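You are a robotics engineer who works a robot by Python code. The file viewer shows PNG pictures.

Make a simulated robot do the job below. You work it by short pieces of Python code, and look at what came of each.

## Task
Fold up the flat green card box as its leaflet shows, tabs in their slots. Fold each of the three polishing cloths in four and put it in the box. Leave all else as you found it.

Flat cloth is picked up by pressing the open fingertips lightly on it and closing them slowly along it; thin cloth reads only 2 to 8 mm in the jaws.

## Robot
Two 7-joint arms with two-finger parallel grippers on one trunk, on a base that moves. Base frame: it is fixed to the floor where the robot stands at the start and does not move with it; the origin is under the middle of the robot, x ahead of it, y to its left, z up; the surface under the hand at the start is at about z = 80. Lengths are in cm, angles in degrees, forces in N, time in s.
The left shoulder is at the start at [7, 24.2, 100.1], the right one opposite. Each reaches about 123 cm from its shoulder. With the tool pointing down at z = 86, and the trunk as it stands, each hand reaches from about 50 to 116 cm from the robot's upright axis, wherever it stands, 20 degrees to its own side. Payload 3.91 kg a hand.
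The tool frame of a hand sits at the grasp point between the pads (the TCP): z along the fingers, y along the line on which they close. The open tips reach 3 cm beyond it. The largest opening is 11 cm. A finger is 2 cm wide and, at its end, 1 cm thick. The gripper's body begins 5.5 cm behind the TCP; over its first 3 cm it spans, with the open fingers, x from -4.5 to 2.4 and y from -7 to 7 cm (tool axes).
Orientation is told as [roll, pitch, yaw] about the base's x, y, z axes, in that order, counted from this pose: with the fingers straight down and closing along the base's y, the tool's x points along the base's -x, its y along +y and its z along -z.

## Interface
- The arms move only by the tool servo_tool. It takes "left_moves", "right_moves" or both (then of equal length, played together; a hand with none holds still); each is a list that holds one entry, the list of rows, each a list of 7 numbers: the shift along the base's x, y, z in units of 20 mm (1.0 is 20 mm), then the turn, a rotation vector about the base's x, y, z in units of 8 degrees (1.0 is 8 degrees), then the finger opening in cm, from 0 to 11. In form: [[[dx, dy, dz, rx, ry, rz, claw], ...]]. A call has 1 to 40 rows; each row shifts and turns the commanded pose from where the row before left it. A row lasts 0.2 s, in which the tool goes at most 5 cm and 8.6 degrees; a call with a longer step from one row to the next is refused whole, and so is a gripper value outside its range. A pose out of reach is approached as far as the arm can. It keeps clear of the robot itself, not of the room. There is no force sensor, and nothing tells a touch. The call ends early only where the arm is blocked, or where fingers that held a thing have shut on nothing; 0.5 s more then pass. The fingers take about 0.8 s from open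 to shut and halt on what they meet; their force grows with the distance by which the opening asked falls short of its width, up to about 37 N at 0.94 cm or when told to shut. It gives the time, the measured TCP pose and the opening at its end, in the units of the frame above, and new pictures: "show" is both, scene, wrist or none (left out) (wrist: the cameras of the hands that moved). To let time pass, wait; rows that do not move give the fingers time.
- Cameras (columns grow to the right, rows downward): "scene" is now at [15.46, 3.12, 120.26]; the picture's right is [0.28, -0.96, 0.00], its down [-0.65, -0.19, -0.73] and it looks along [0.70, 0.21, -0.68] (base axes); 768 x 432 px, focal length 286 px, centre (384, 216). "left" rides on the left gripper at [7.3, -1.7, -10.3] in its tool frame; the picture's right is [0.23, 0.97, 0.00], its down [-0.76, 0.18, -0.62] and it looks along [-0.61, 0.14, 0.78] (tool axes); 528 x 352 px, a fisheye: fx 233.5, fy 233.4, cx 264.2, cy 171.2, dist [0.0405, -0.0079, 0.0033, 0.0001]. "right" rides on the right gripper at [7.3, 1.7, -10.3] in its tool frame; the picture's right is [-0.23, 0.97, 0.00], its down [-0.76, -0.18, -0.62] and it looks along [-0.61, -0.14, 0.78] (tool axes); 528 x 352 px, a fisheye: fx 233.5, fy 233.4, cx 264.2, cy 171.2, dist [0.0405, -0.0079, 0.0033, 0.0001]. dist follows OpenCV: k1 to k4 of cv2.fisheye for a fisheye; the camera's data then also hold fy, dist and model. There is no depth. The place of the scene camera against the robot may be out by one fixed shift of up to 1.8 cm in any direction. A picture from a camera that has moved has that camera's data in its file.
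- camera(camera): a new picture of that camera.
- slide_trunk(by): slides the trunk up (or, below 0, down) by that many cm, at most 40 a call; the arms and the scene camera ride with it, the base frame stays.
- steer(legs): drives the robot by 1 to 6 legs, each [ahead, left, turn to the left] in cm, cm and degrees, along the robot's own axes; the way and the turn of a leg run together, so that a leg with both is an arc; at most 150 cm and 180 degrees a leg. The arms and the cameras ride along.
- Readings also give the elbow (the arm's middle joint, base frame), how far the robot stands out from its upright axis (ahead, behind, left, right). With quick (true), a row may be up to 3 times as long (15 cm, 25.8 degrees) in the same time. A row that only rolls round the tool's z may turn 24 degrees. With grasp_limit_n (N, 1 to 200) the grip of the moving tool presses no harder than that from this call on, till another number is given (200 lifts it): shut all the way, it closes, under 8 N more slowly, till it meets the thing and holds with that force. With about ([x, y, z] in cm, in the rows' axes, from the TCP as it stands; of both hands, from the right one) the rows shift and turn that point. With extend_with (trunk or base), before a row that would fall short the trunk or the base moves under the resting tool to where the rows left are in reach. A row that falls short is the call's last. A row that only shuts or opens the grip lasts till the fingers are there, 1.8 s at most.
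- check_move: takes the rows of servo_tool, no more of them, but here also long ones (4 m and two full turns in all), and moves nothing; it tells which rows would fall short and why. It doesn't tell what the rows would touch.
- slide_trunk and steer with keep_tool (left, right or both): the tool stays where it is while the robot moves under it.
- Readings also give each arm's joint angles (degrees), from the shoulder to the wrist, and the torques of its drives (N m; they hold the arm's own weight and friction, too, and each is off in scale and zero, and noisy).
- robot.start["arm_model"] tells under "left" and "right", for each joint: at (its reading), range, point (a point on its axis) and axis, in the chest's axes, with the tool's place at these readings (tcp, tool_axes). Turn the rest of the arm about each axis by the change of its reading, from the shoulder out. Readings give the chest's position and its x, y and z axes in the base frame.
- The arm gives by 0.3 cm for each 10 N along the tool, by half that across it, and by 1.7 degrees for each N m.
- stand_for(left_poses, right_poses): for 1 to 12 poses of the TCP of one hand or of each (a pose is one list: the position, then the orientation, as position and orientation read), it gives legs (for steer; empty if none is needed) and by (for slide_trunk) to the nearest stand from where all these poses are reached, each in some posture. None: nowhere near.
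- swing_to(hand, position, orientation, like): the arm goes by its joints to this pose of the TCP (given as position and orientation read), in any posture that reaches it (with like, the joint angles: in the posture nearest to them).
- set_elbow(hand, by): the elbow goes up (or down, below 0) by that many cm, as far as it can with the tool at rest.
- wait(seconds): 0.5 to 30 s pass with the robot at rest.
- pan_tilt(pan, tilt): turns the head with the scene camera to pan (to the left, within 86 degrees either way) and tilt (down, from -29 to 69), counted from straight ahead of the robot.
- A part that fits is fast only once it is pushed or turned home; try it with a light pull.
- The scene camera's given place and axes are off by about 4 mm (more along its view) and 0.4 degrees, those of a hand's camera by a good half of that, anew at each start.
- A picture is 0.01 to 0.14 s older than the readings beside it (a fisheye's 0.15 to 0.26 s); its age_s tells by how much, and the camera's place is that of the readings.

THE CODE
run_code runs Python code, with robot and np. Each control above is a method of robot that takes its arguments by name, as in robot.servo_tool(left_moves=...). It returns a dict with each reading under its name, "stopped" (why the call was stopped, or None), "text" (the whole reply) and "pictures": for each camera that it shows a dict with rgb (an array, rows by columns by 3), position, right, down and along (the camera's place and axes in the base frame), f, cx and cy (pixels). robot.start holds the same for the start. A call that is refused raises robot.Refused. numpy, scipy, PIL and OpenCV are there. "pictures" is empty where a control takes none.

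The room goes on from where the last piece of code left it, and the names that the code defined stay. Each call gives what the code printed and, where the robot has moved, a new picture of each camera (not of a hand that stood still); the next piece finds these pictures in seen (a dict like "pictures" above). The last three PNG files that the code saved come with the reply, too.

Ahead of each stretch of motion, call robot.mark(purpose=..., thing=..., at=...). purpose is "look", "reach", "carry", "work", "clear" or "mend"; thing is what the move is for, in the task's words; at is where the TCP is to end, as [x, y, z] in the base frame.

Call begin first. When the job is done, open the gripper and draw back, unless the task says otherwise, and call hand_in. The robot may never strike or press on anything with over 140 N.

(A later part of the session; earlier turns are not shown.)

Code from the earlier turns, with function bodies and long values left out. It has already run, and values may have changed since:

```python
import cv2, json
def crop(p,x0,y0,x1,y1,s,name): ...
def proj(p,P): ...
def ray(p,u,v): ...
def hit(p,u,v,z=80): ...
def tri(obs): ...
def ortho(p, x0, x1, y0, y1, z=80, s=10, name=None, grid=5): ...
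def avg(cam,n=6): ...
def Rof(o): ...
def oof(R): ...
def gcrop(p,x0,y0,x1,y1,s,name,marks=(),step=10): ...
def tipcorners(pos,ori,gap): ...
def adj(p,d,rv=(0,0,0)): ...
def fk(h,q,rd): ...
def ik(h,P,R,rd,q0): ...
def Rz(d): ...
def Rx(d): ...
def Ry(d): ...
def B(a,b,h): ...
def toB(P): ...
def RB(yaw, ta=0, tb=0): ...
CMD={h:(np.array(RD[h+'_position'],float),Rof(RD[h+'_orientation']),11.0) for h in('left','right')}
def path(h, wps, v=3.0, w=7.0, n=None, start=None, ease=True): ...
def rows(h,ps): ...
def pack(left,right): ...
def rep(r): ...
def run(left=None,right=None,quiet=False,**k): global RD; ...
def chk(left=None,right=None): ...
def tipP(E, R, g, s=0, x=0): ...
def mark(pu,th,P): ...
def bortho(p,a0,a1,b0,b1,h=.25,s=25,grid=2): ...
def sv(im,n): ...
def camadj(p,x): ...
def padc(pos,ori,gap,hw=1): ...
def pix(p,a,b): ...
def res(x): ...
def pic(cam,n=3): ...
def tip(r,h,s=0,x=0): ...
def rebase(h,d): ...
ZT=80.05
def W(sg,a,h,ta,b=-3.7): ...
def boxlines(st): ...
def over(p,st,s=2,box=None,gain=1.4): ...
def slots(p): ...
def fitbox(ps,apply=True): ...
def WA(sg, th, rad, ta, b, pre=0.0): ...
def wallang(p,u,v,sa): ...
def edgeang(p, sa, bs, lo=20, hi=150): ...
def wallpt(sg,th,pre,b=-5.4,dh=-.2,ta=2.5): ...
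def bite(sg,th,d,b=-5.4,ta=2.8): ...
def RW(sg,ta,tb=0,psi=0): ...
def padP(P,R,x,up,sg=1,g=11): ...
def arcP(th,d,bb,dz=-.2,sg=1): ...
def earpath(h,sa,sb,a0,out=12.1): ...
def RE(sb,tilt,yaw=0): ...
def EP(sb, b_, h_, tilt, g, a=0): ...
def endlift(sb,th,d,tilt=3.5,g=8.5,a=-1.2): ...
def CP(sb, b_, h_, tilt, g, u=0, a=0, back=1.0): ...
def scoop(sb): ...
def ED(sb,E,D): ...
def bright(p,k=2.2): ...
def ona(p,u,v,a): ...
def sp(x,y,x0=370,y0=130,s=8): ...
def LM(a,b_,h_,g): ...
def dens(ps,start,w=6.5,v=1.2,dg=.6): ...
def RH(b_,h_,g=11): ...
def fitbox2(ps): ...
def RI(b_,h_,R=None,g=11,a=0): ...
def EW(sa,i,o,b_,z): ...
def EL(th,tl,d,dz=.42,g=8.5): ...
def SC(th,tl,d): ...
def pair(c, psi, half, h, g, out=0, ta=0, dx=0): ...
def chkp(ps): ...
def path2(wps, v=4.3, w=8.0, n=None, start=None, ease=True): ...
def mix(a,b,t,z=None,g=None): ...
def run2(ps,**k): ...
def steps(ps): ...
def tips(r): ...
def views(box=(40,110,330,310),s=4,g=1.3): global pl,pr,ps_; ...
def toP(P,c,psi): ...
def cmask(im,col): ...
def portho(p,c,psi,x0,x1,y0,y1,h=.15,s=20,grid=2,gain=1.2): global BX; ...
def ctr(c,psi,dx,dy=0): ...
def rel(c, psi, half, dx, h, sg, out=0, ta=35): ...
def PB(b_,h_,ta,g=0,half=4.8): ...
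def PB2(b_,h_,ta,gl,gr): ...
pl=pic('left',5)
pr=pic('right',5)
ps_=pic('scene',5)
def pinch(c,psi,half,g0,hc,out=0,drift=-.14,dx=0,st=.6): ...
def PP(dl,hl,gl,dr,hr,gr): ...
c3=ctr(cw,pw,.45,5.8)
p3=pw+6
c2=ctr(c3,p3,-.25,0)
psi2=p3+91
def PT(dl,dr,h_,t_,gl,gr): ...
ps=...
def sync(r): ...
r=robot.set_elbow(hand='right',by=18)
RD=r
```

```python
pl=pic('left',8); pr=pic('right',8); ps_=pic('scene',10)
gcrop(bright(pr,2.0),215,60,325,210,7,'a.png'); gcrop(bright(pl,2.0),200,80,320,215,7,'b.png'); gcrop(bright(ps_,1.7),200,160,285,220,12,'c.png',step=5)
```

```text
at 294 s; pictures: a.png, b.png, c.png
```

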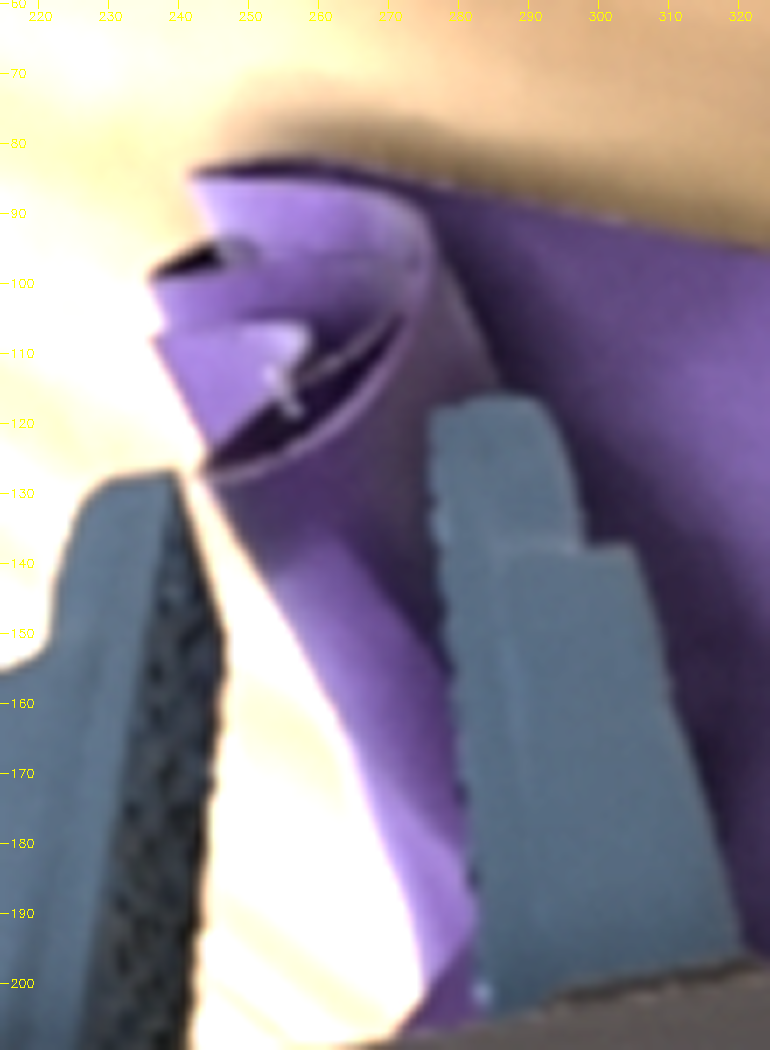

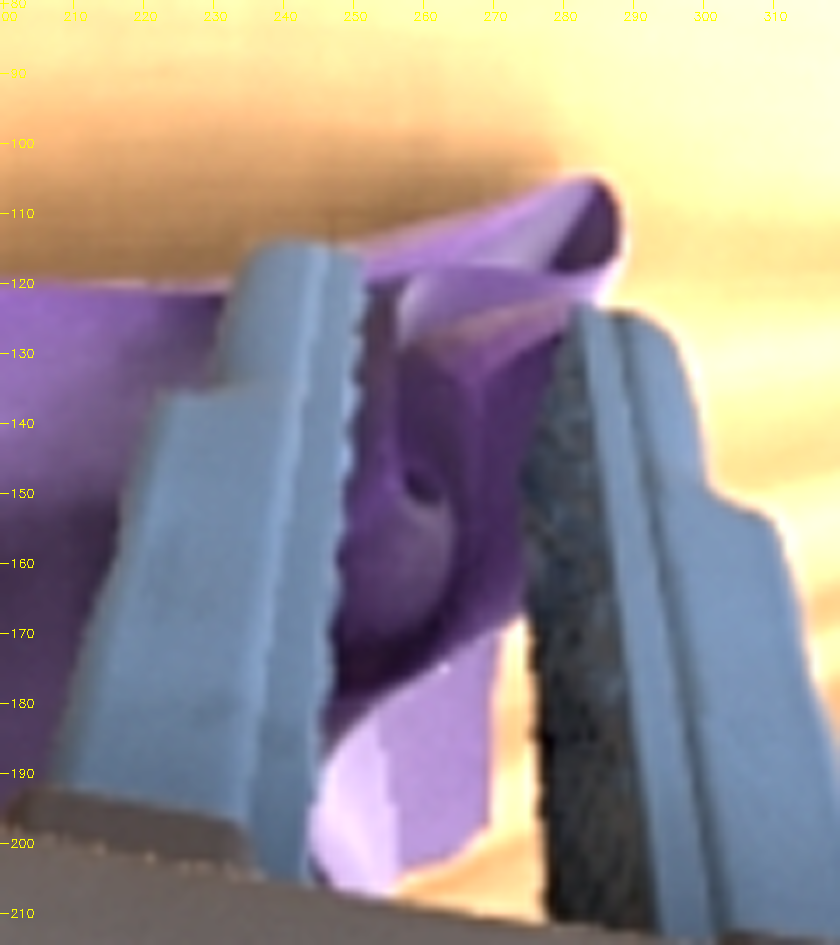

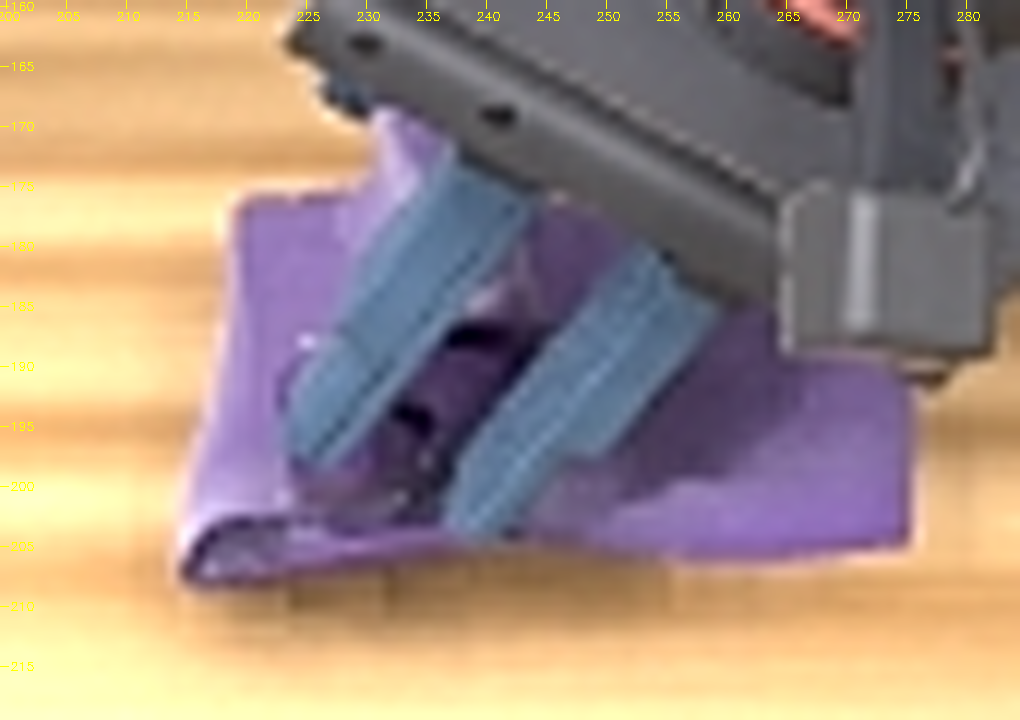

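```python
for h in('left','right'):
    R=Rof(RD[h+'_orientation']); print(h,np.round(toP(np.array(RD[h+'_position'])+R@[0,0,3],c2,psi2),2))
def PQ(l,r_,t_): return [pair(c2,psi2,4.8,l[1],l[2],2,t_,l[0])[0],pair(c2,psi2,4.8,r_[1],r_[2],2,t_,r_[0])[1]]
ps=[PQ((-5.0,2.7,2.4),(-3.7,3.3,2.4),43),PQ((-6.2,2.7,2.4),(-5.1,3.0,2.4),39),PQ((-7.6,2.5,2.4),(-6.7,2.7,2.4),34),PQ((-9.0,2.3,2.4),(-8.3,2.4,2.4),29),PQ((-10.4,2.3,2.4),(-9.8,2.3,2.4),24),PQ((-11.6,3.2,2.4),(-11.2,3.2,2.4),19),PQ((-12,5.2,2.4),(-11.8,5.2,2.4),13),PQ((-11.3,7,2.4),(-11.3,7,2.4),7),PQ((-10.5,7.6,2.4),(-10.5,7.6,2.4),3),PQ((-10.5,7.6,2.4),(-10.5,7.6,2.4),3)]
steps(ps); chkp(ps)
mark('mend','purple polishing cloth: roll its end out flat',ps[-1][0][0])
r=run2(ps); tips(r); views((100,100,390,300)); print(r['right_elbow'],r['left_elbow'])
sv(np.vstack([portho(q,c3,p3,-8,8,-15,15,h=.5,s=30,grid=1) for q in(pl,pr)]),'c.png')
```

```text
left [-4.36  4.86  2.66]
right [-3.51 -4.82  3.48]
left 10 max step 2.11 6.0
right 10 max step 2.11 6.0
every row is in reach
left at [61.03 42.45 90.82] box [ 3.74 32.46 10.77] ori [3.1, -2.1, 11.0] gap 2.35 err [0.01 0.07 0.18] [ 0.1 -0.1  0.1] 
   tq [34.97, -13.21, 17.47, -3.31, -0.45, -0.45, -0.44] q [118.1, 55.6, -111.0, 121.3, 101.2, -86.8, 73.3]
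right at [70.65 44.33 90.76] box [13.53 32.94 10.71] ori [-3.2, -2.3, -168.8] gap 2.5 err [0.   0.08 0.12] [0.1 0.3 0.1] 
   tq [44.8, 10.74, 20.06, -11.24, -0.38, 0.71, 0.0] q [117.9, -3.6, -115.3, 78.3, 127.8, -70.5, -122.1]
t 297.1 stopped None
left [[60.88, 43.78, 7.84], [61.33, 41.48, 7.71]]
right [[70.74, 43.25, 7.65], [70.26, 45.7, 7.79]]
[51.2, -1.4, 123.7] [32.9, 83.1, 114.5]
at 297 s; pictures: scene, right, left, a.png, b.png, c.png
```

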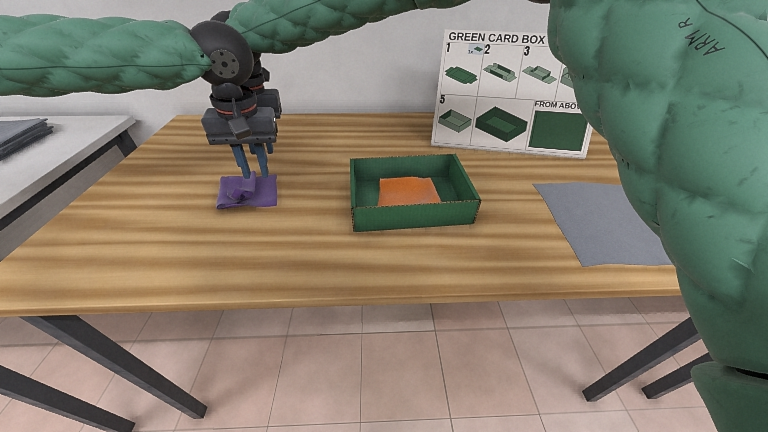

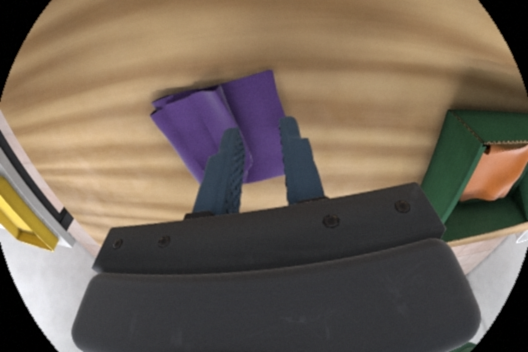

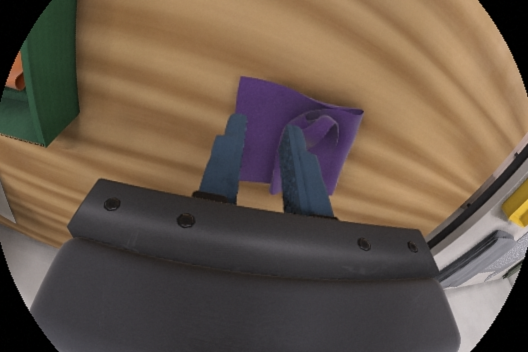

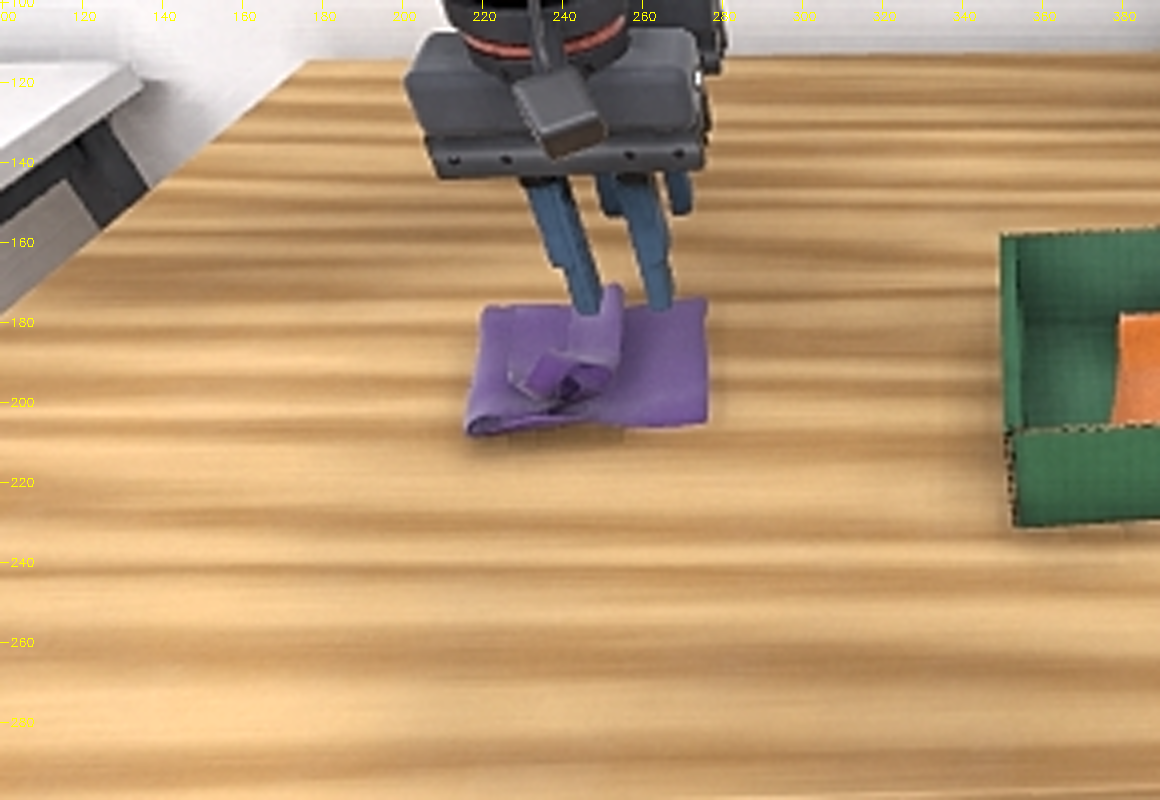

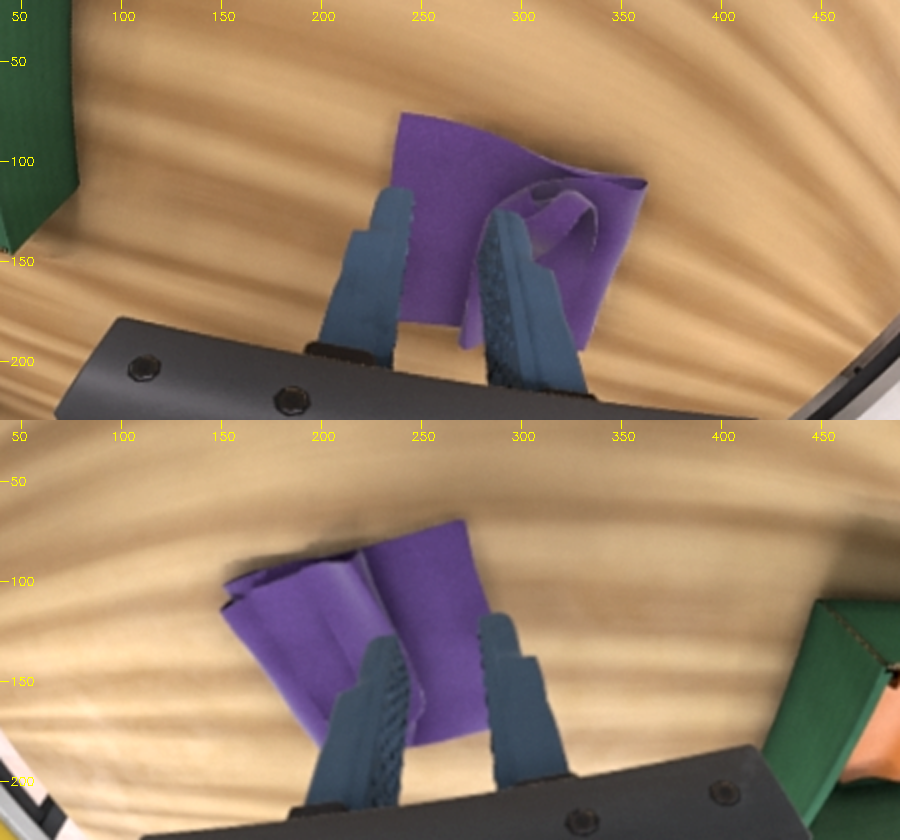

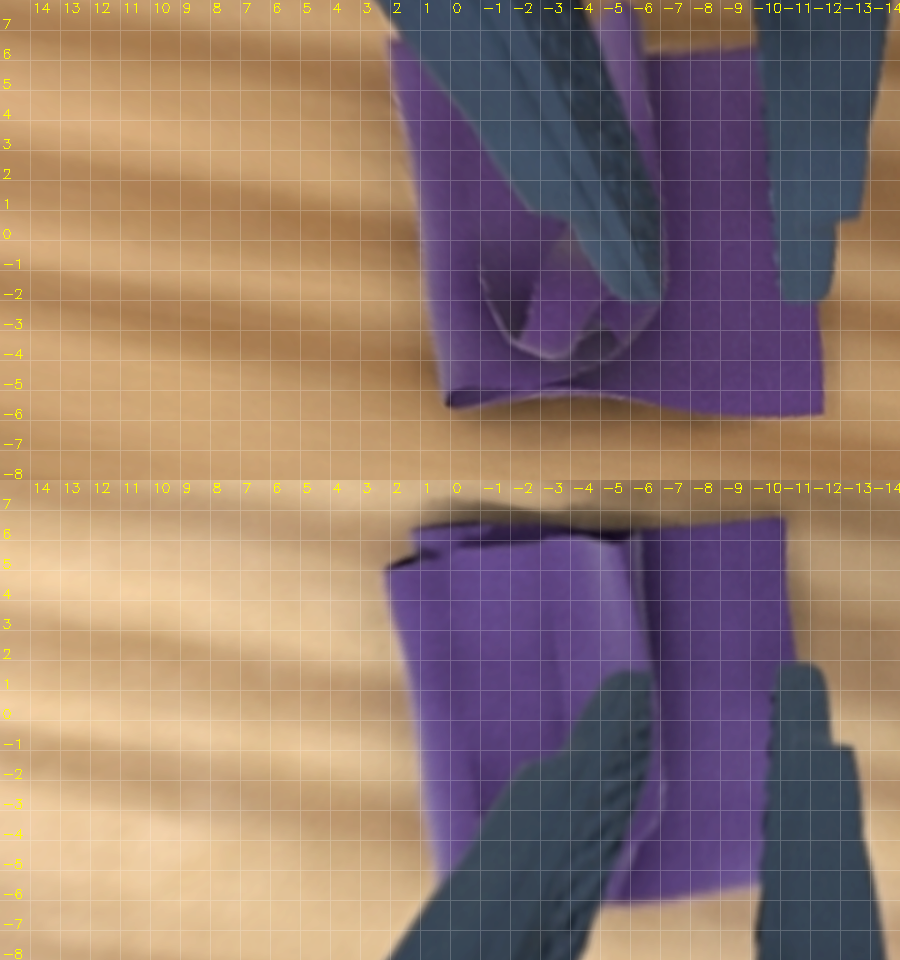

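```python
pl=pic('left',10); pr=pic('right',10); ps_=pic('scene',12)
def enh(p,k=2.4): return dict(p,rgb=np.clip((p['rgb'].astype(float)-15)*k,0,255).astype(np.uint8))
gcrop(enh(pl),230,65,375,205,7,'a.png'); gcrop(enh(pr),140,60,295,195,7,'b.png'); gcrop(enh(ps_,2),210,165,282,215,14,'c.png',step=5)
```

```text
at 297 s; pictures: a.png, b.png, c.png
```

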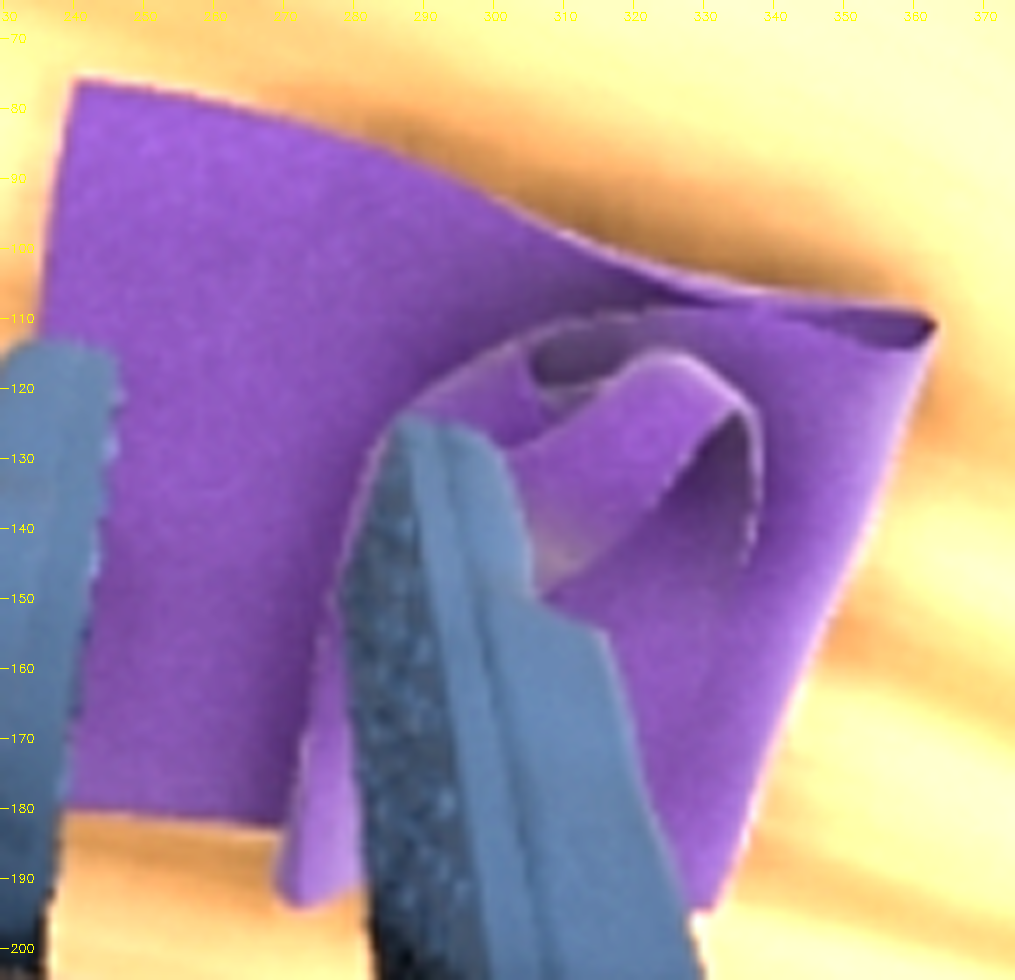

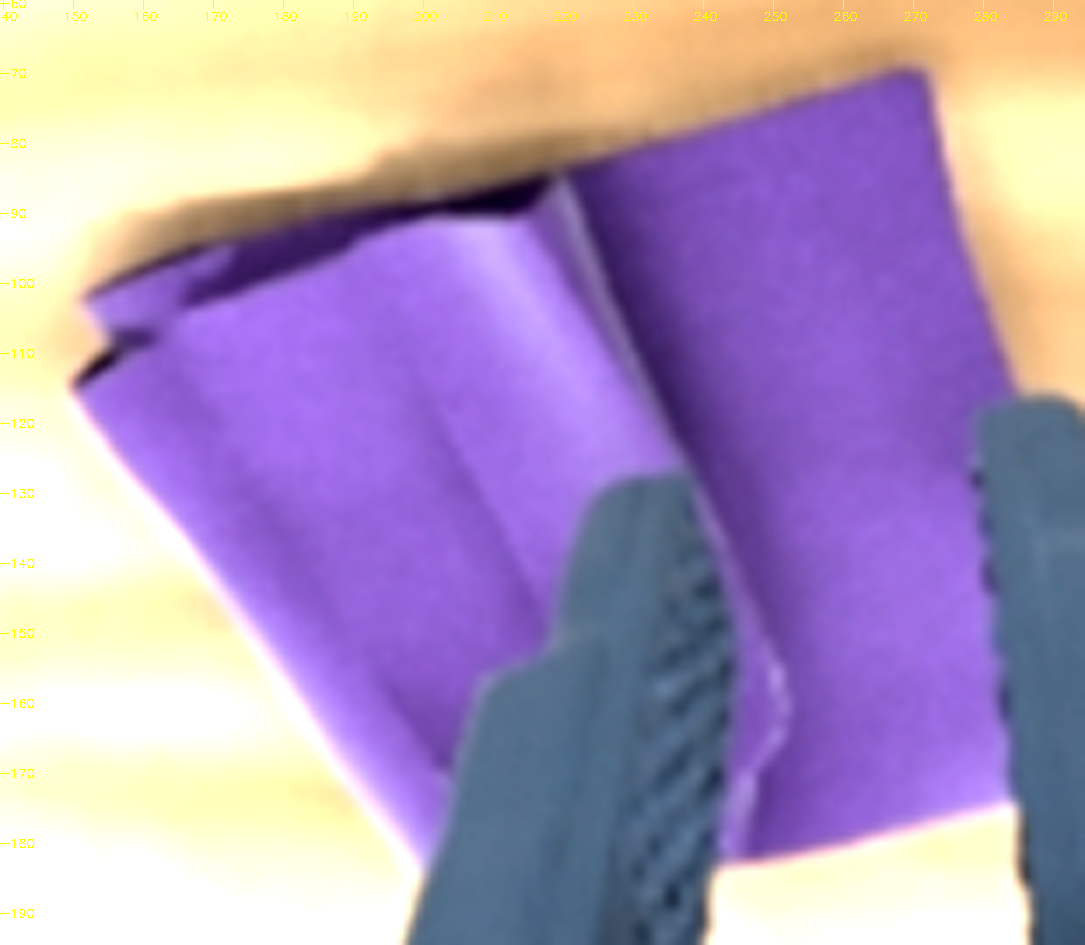

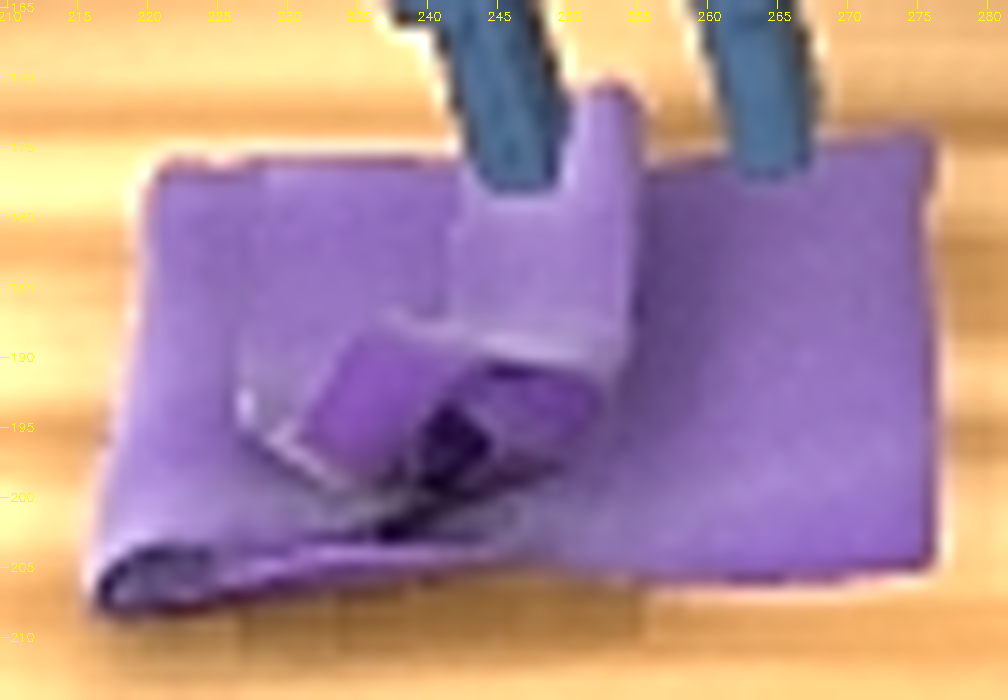

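```python
for nm,ob in(('near fold',[(pl,362.5,111),(ps_,216.5,207.5)]),('far fold outer',[(pr,150,114),(ps_,220.3,176.5)]),('far fold 2',[(pl,331,194),(pr,150,114)]),('far apex',[(ps_,253,170.5),(pr,212,91)]),('far apex2',[(pl,272,194),(pr,212,91)]),('near free',[(pl,240,76),(ps_,276.3,205.3)]),('far free',[(pr,271,69.5),(ps_,276.3,174)]),('loop Q',[(pl,335,123),(ps_,231.5,196)]),('flap low edge',[(pl,337,137),(ps_,227,193)])):
    X,e=tri(ob); print(nm,np.round(toP(X,c3,p3),2),e)
print('flap far edge',[np.round(toP(hit(pr,u,v,ZT+h_),c3,p3),2) for u,v in((165,110),(175,130)) for h_ in(.8,1.3)])
print('upper flap edge',[np.round(toP(hit(pr,u,v,ZT+h_),c3,p3),2) for u,v in((190,95),(210,135)) for h_ in(1.3,2)])
```

```text
near fold [-5.77 -0.74  1.28] [array([-2.2, -0.8]), array([-1.2, -0.3])]
far fold outer [5.61 0.96 1.65] [array([ 1.7, -1. ]), array([-0.9, -0.3])]
far fold 2 [5.53 1.22 1.54] [array([0.3, 0.2]), array([ 0.4, -0.3])]
far apex [ 6.43 -6.32  2.01] [array([-1.6, -0.3]), array([ 3.8, -1.8])]
far apex2 [ 6.39 -6.14  2.09] [array([1.3, 0.5]), array([ 1.8, -0.7])]
near free [ -5.43 -12.63  -0.24] [array([-2.1,  0.6]), array([-0.8,  0.4])]
far free [  6.68 -11.39   0.15] [array([ 3.2, -1.4]), array([-1.3,  0.1])]
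loop Q [-4.49 -3.93  2.95] [array([-3.6, -1.1]), array([-1.8, -0.2])]
flap low edge [-3.03 -2.81  2.75] [array([-1.8, -0.4]), array([-0.9, -0.1])]
flap far edge [array([ 5.22, -0.07,  0.8 ]), array([ 5.41, -0.39,  1.3 ]), array([ 2.77, -0.14,  0.8 ]), array([ 3.02, -0.46,  1.3 ])]
upper flap edge [array([ 6.23, -3.52,  1.3 ]), array([ 6.46, -3.86,  2.  ]), array([ 1.66, -3.94,  1.3 ]), array([ 2.06, -4.26,  2.  ])]
at 297 s; pictures: none, as the robot has not moved
```

```python
cs=ctr(c3,p3,.5,0); pS=p3+90.5
def ST2(yl,yr,hp,g,dz=None):
    dz=min(.3,.09*g) if dz is None else dz; t=-np.degrees(np.arcsin(dz/max(g,1e-3))) if g>0 else 0
    return [pair(cs,pS,4.8,hp+dz/2,g,2,t,y-g/2)[i] for i,y in enumerate((yl,yr))]
ps=path2([ST2(-4.5,-3.5,7.2,1),ST2(-1.0,.75,4.6,0),ST2(-.85,.9,2.4,0)],v=2.6,ease=False)
ps+=[ST2(-.85,.9,h_,0) for h_ in(1.3,.6,.2)]
ps+=[ST2(-.85,.9,.12,g) for g in(.0,1.25,1.9,2.6,3.3,4.0,4.7,5.4,6.1,6.8,7.5,8.2,8.9,9.6,10.3,10.8,10.8)]
steps(ps); chkp(ps)
mark('mend','purple polishing cloth: stroke the hem flat',ps[-1][0][0])
r=run2(ps); tips(r); views((100,100,390,300)); print(r['right_elbow'],r['left_elbow'])
sv(np.vstack([portho(q,c3,p3,-8,8,-15,8,h=.5,s=30,grid=1) for q in(pl,pr)]),'c.png')
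```

```text
left 26 max step 2.33 5.16
right 26 max step 2.72 5.16
every row is in reach
left at [60.85 46.95 83.51] box [ 4.21 36.94  3.46] ori [-1.5, -2.2, 10.5] gap 10.8 err [0.01 0.   0.19] [ 0.1 -0.2 -0.1] 
   tq [32.99, -13.83, 17.77, -0.83, -0.52, -0.13, -0.37] q [112.8, 62.3, -112.9, 122.6, 95.4, -80.1, 68.4]
right at [70.16 50.5  83.45] box [13.93 39.12  3.4 ] ori [1.6, -2.2, -169.4] gap 10.8 err [-0.    0.04  0.13] [-0.   0.2  0.2] 
   tq [42.85, 9.79, 20.06, -6.83, -0.34, 0.6, 0.06] q [109.4, -10.6, -112.3, 70.9, 118.4, -75.4, -117.2]
t 302.5 stopped None
left [[60.0, 52.2, 0.32], [61.96, 41.59, 0.6]]
right [[71.06, 45.09, 0.55], [69.06, 55.7, 0.25]]
[53.0, 5.2, 116.0] [29.4, 86.7, 109.51]
at 303 s; pictures: scene, right, left, a.png, b.png, c.png
```

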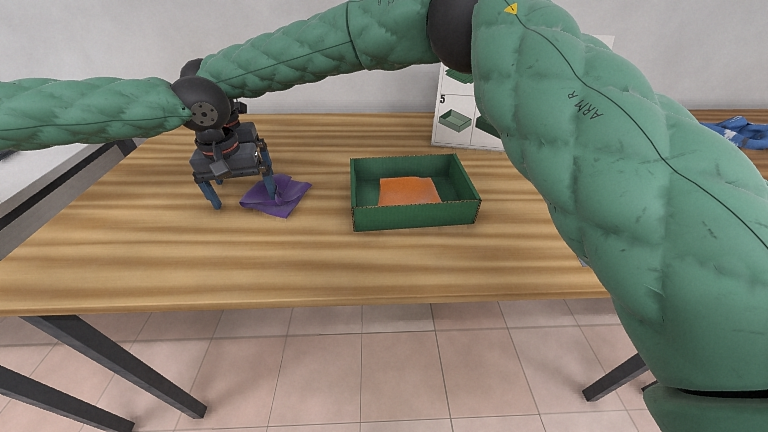

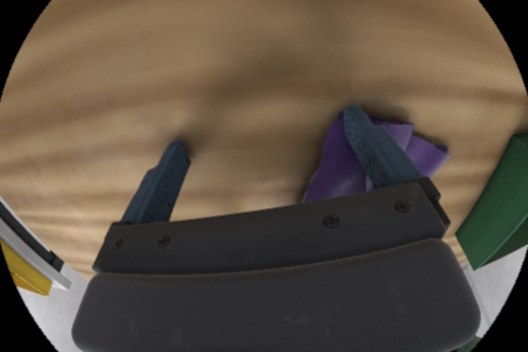

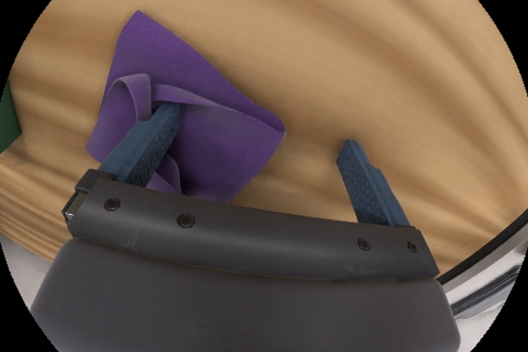

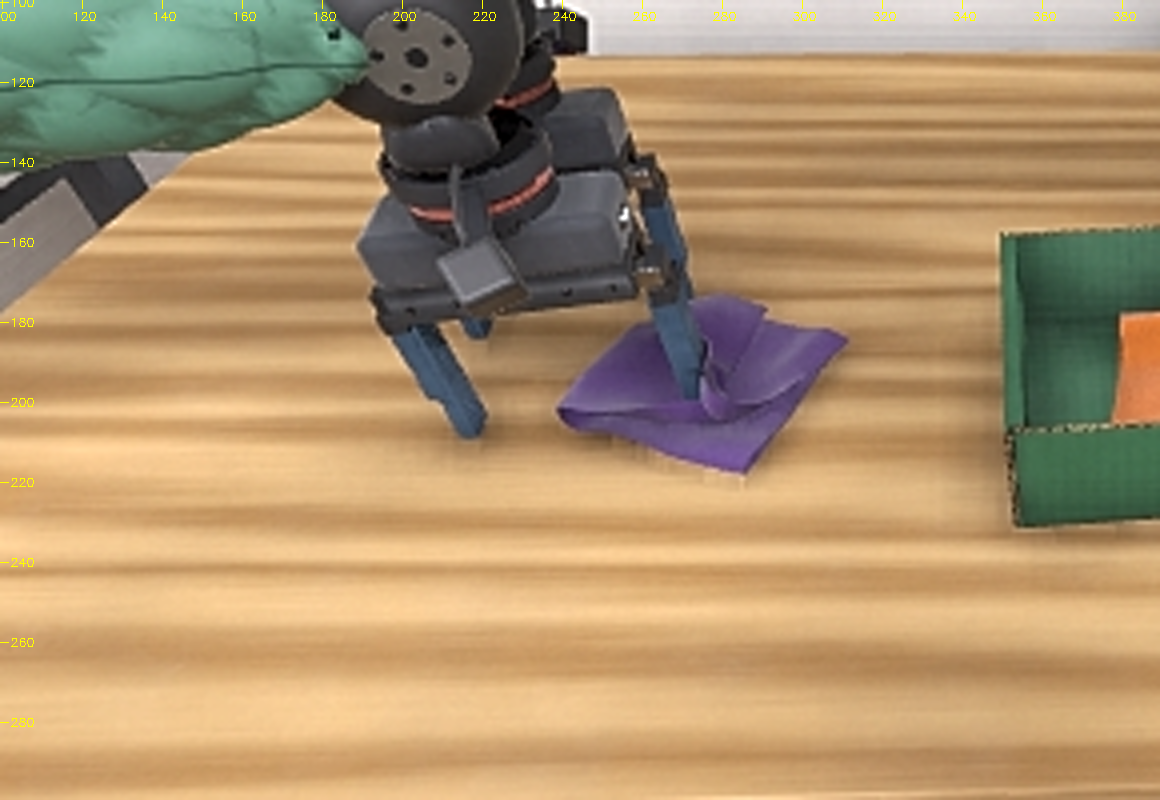

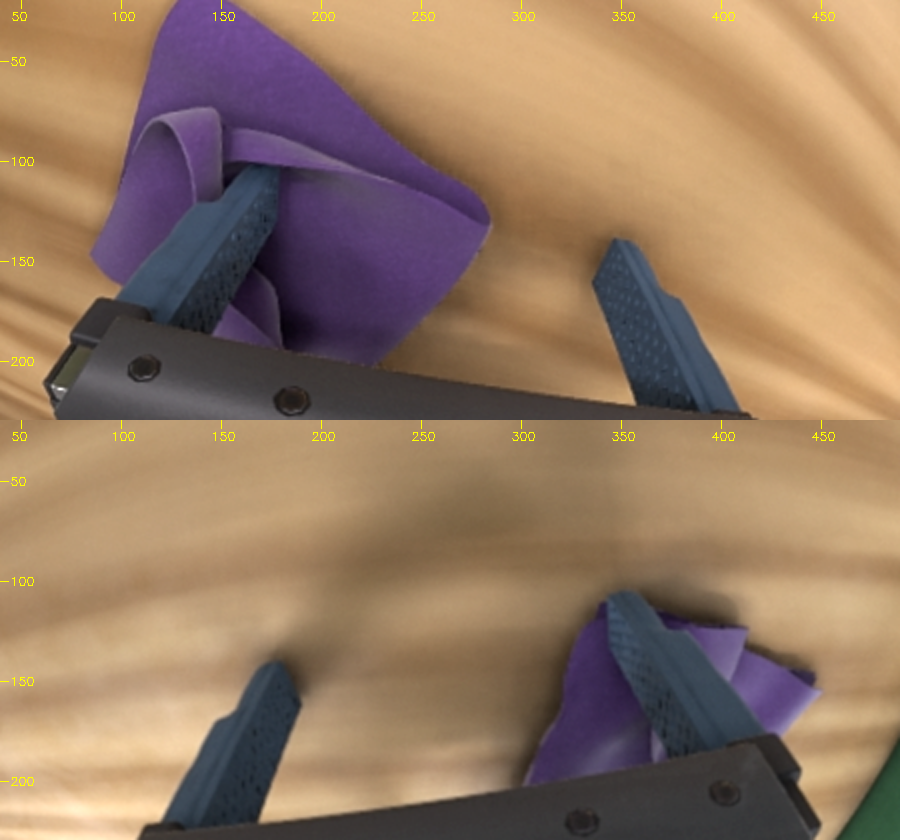

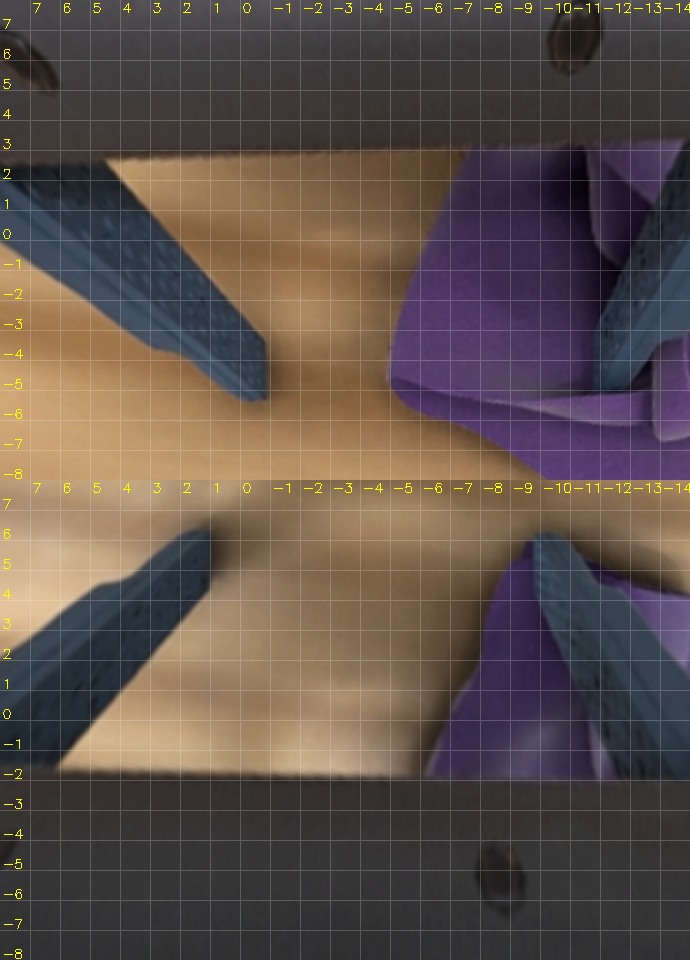

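```python
import inspect
views((200,130,400,260),6)
sv(enh(ps_['rgb']) if False else cv2.resize(bright(ps_,1.3)['rgb'],None,fx=2,fy=2,interpolation=cv2.INTER_CUBIC),'c.png')
```

```text
at 303 s; pictures: a.png, b.png, c.png
```

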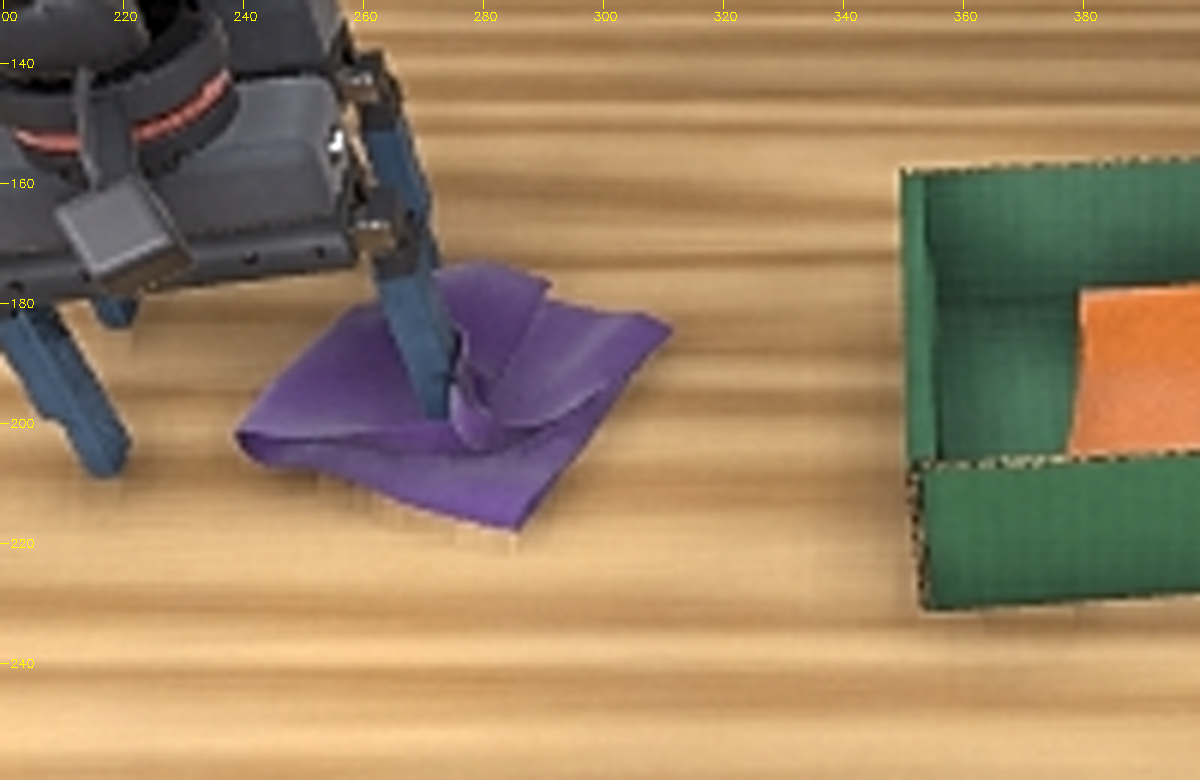

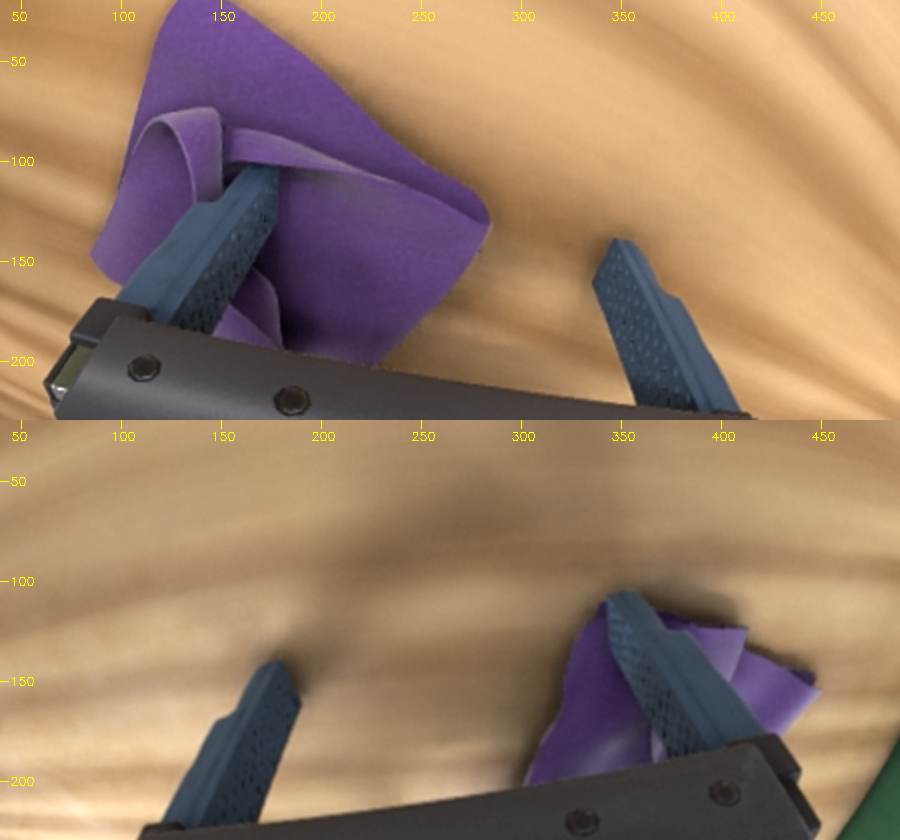

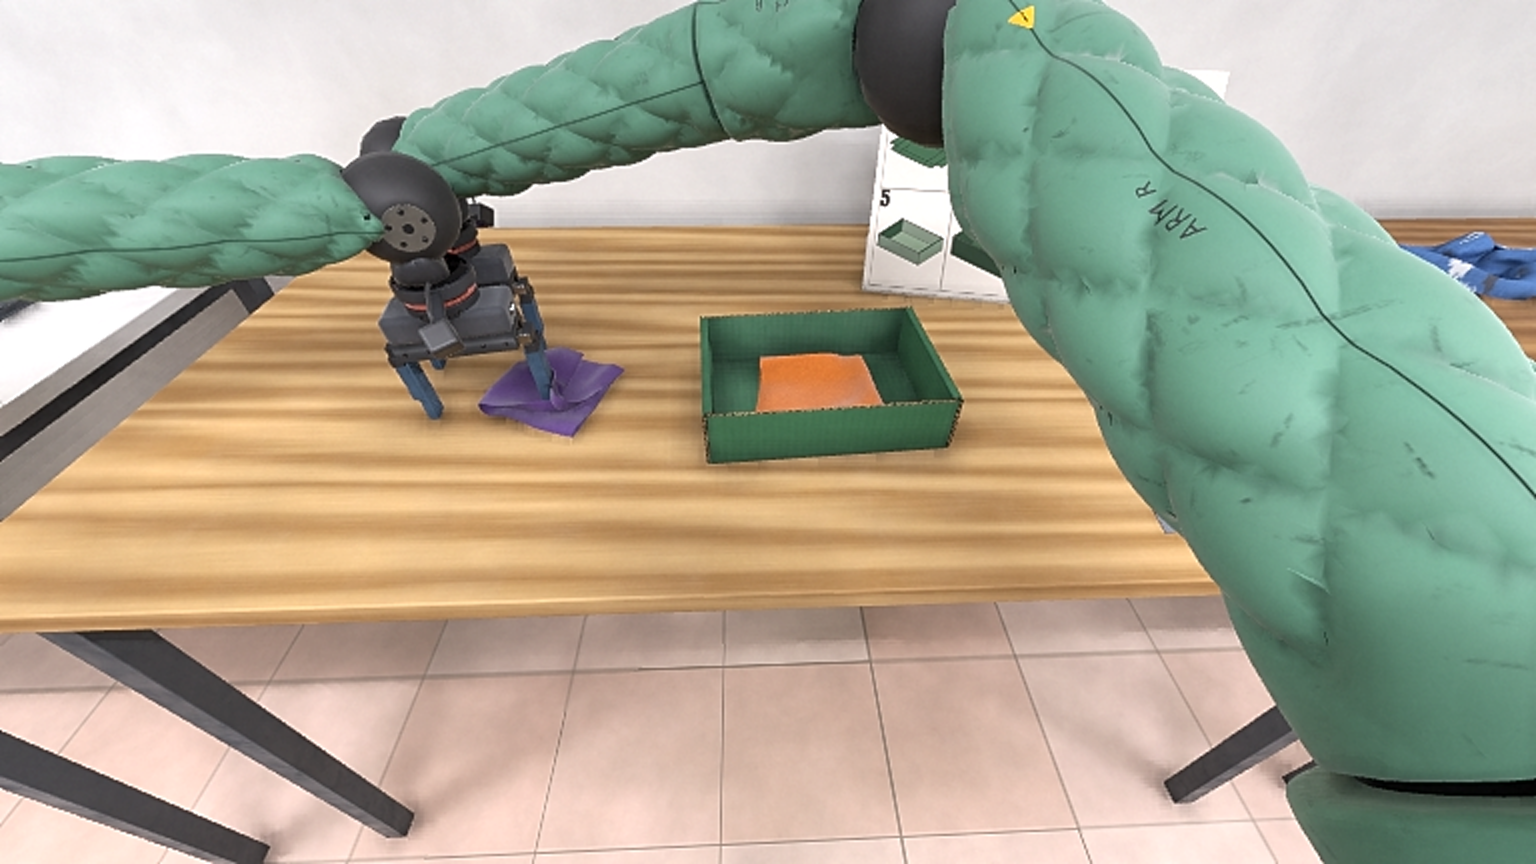

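```python
def sh(p,d,g=None): return (p[0]+np.array(d,float),p[1],p[2] if g is None else g)
L0,R0=CMD['left'],CMD['right']
mark('mend','purple polishing cloth',L0[0]+[-1,-3,10])
w=[[sh(L0,(0,.4,3)),sh(R0,(0,.4,3))],[sh(L0,(-1,-3,10),9),sh(R0,(0,-3,10),9)]]
ps=path2(w); ps.append(ps[-1])
r=run2(ps); print(r['right_elbow'],r['left_elbow'])
views((210,140,350,240),8)
sv(np.hstack([portho(q,(64,41),0,-12,12,-13,13,h=.6,s=24) for q in (pl,pr)]),'c.png')
```

```text
left at [59.91 44.04 93.47] box [ 2.86 34.19 13.42] ori [-1.8, -2.1, 10.5] gap 9.0 err [0.07 0.09 0.15] [-0.2 -0.1 -0.1] 
   tq [32.9, -16.67, 17.08, -3.31, -0.26, -0.2, -0.41] q [119.6, 59.7, -109.0, 122.3, 103.9, -85.7, 70.4]
right at [70.18 47.58 93.42] box [13.53 36.23 13.37] ori [1.7, -2.2, -169.3] gap 9.0 err [0.02 0.12 0.1 ] [-0.1  0.2  0.3] 
   tq [44.59, 11.61, 19.15, -8.88, -0.03, 0.43, -0.02] q [115.3, -6.7, -108.9, 73.0, 121.8, -80.5, -118.5]
t 304.1 stopped None
[51.7, 1.7, 121.5] [29.9, 85.3, 113.8]
at 304 s; pictures: scene, right, left, a.png, b.png, c.png
```

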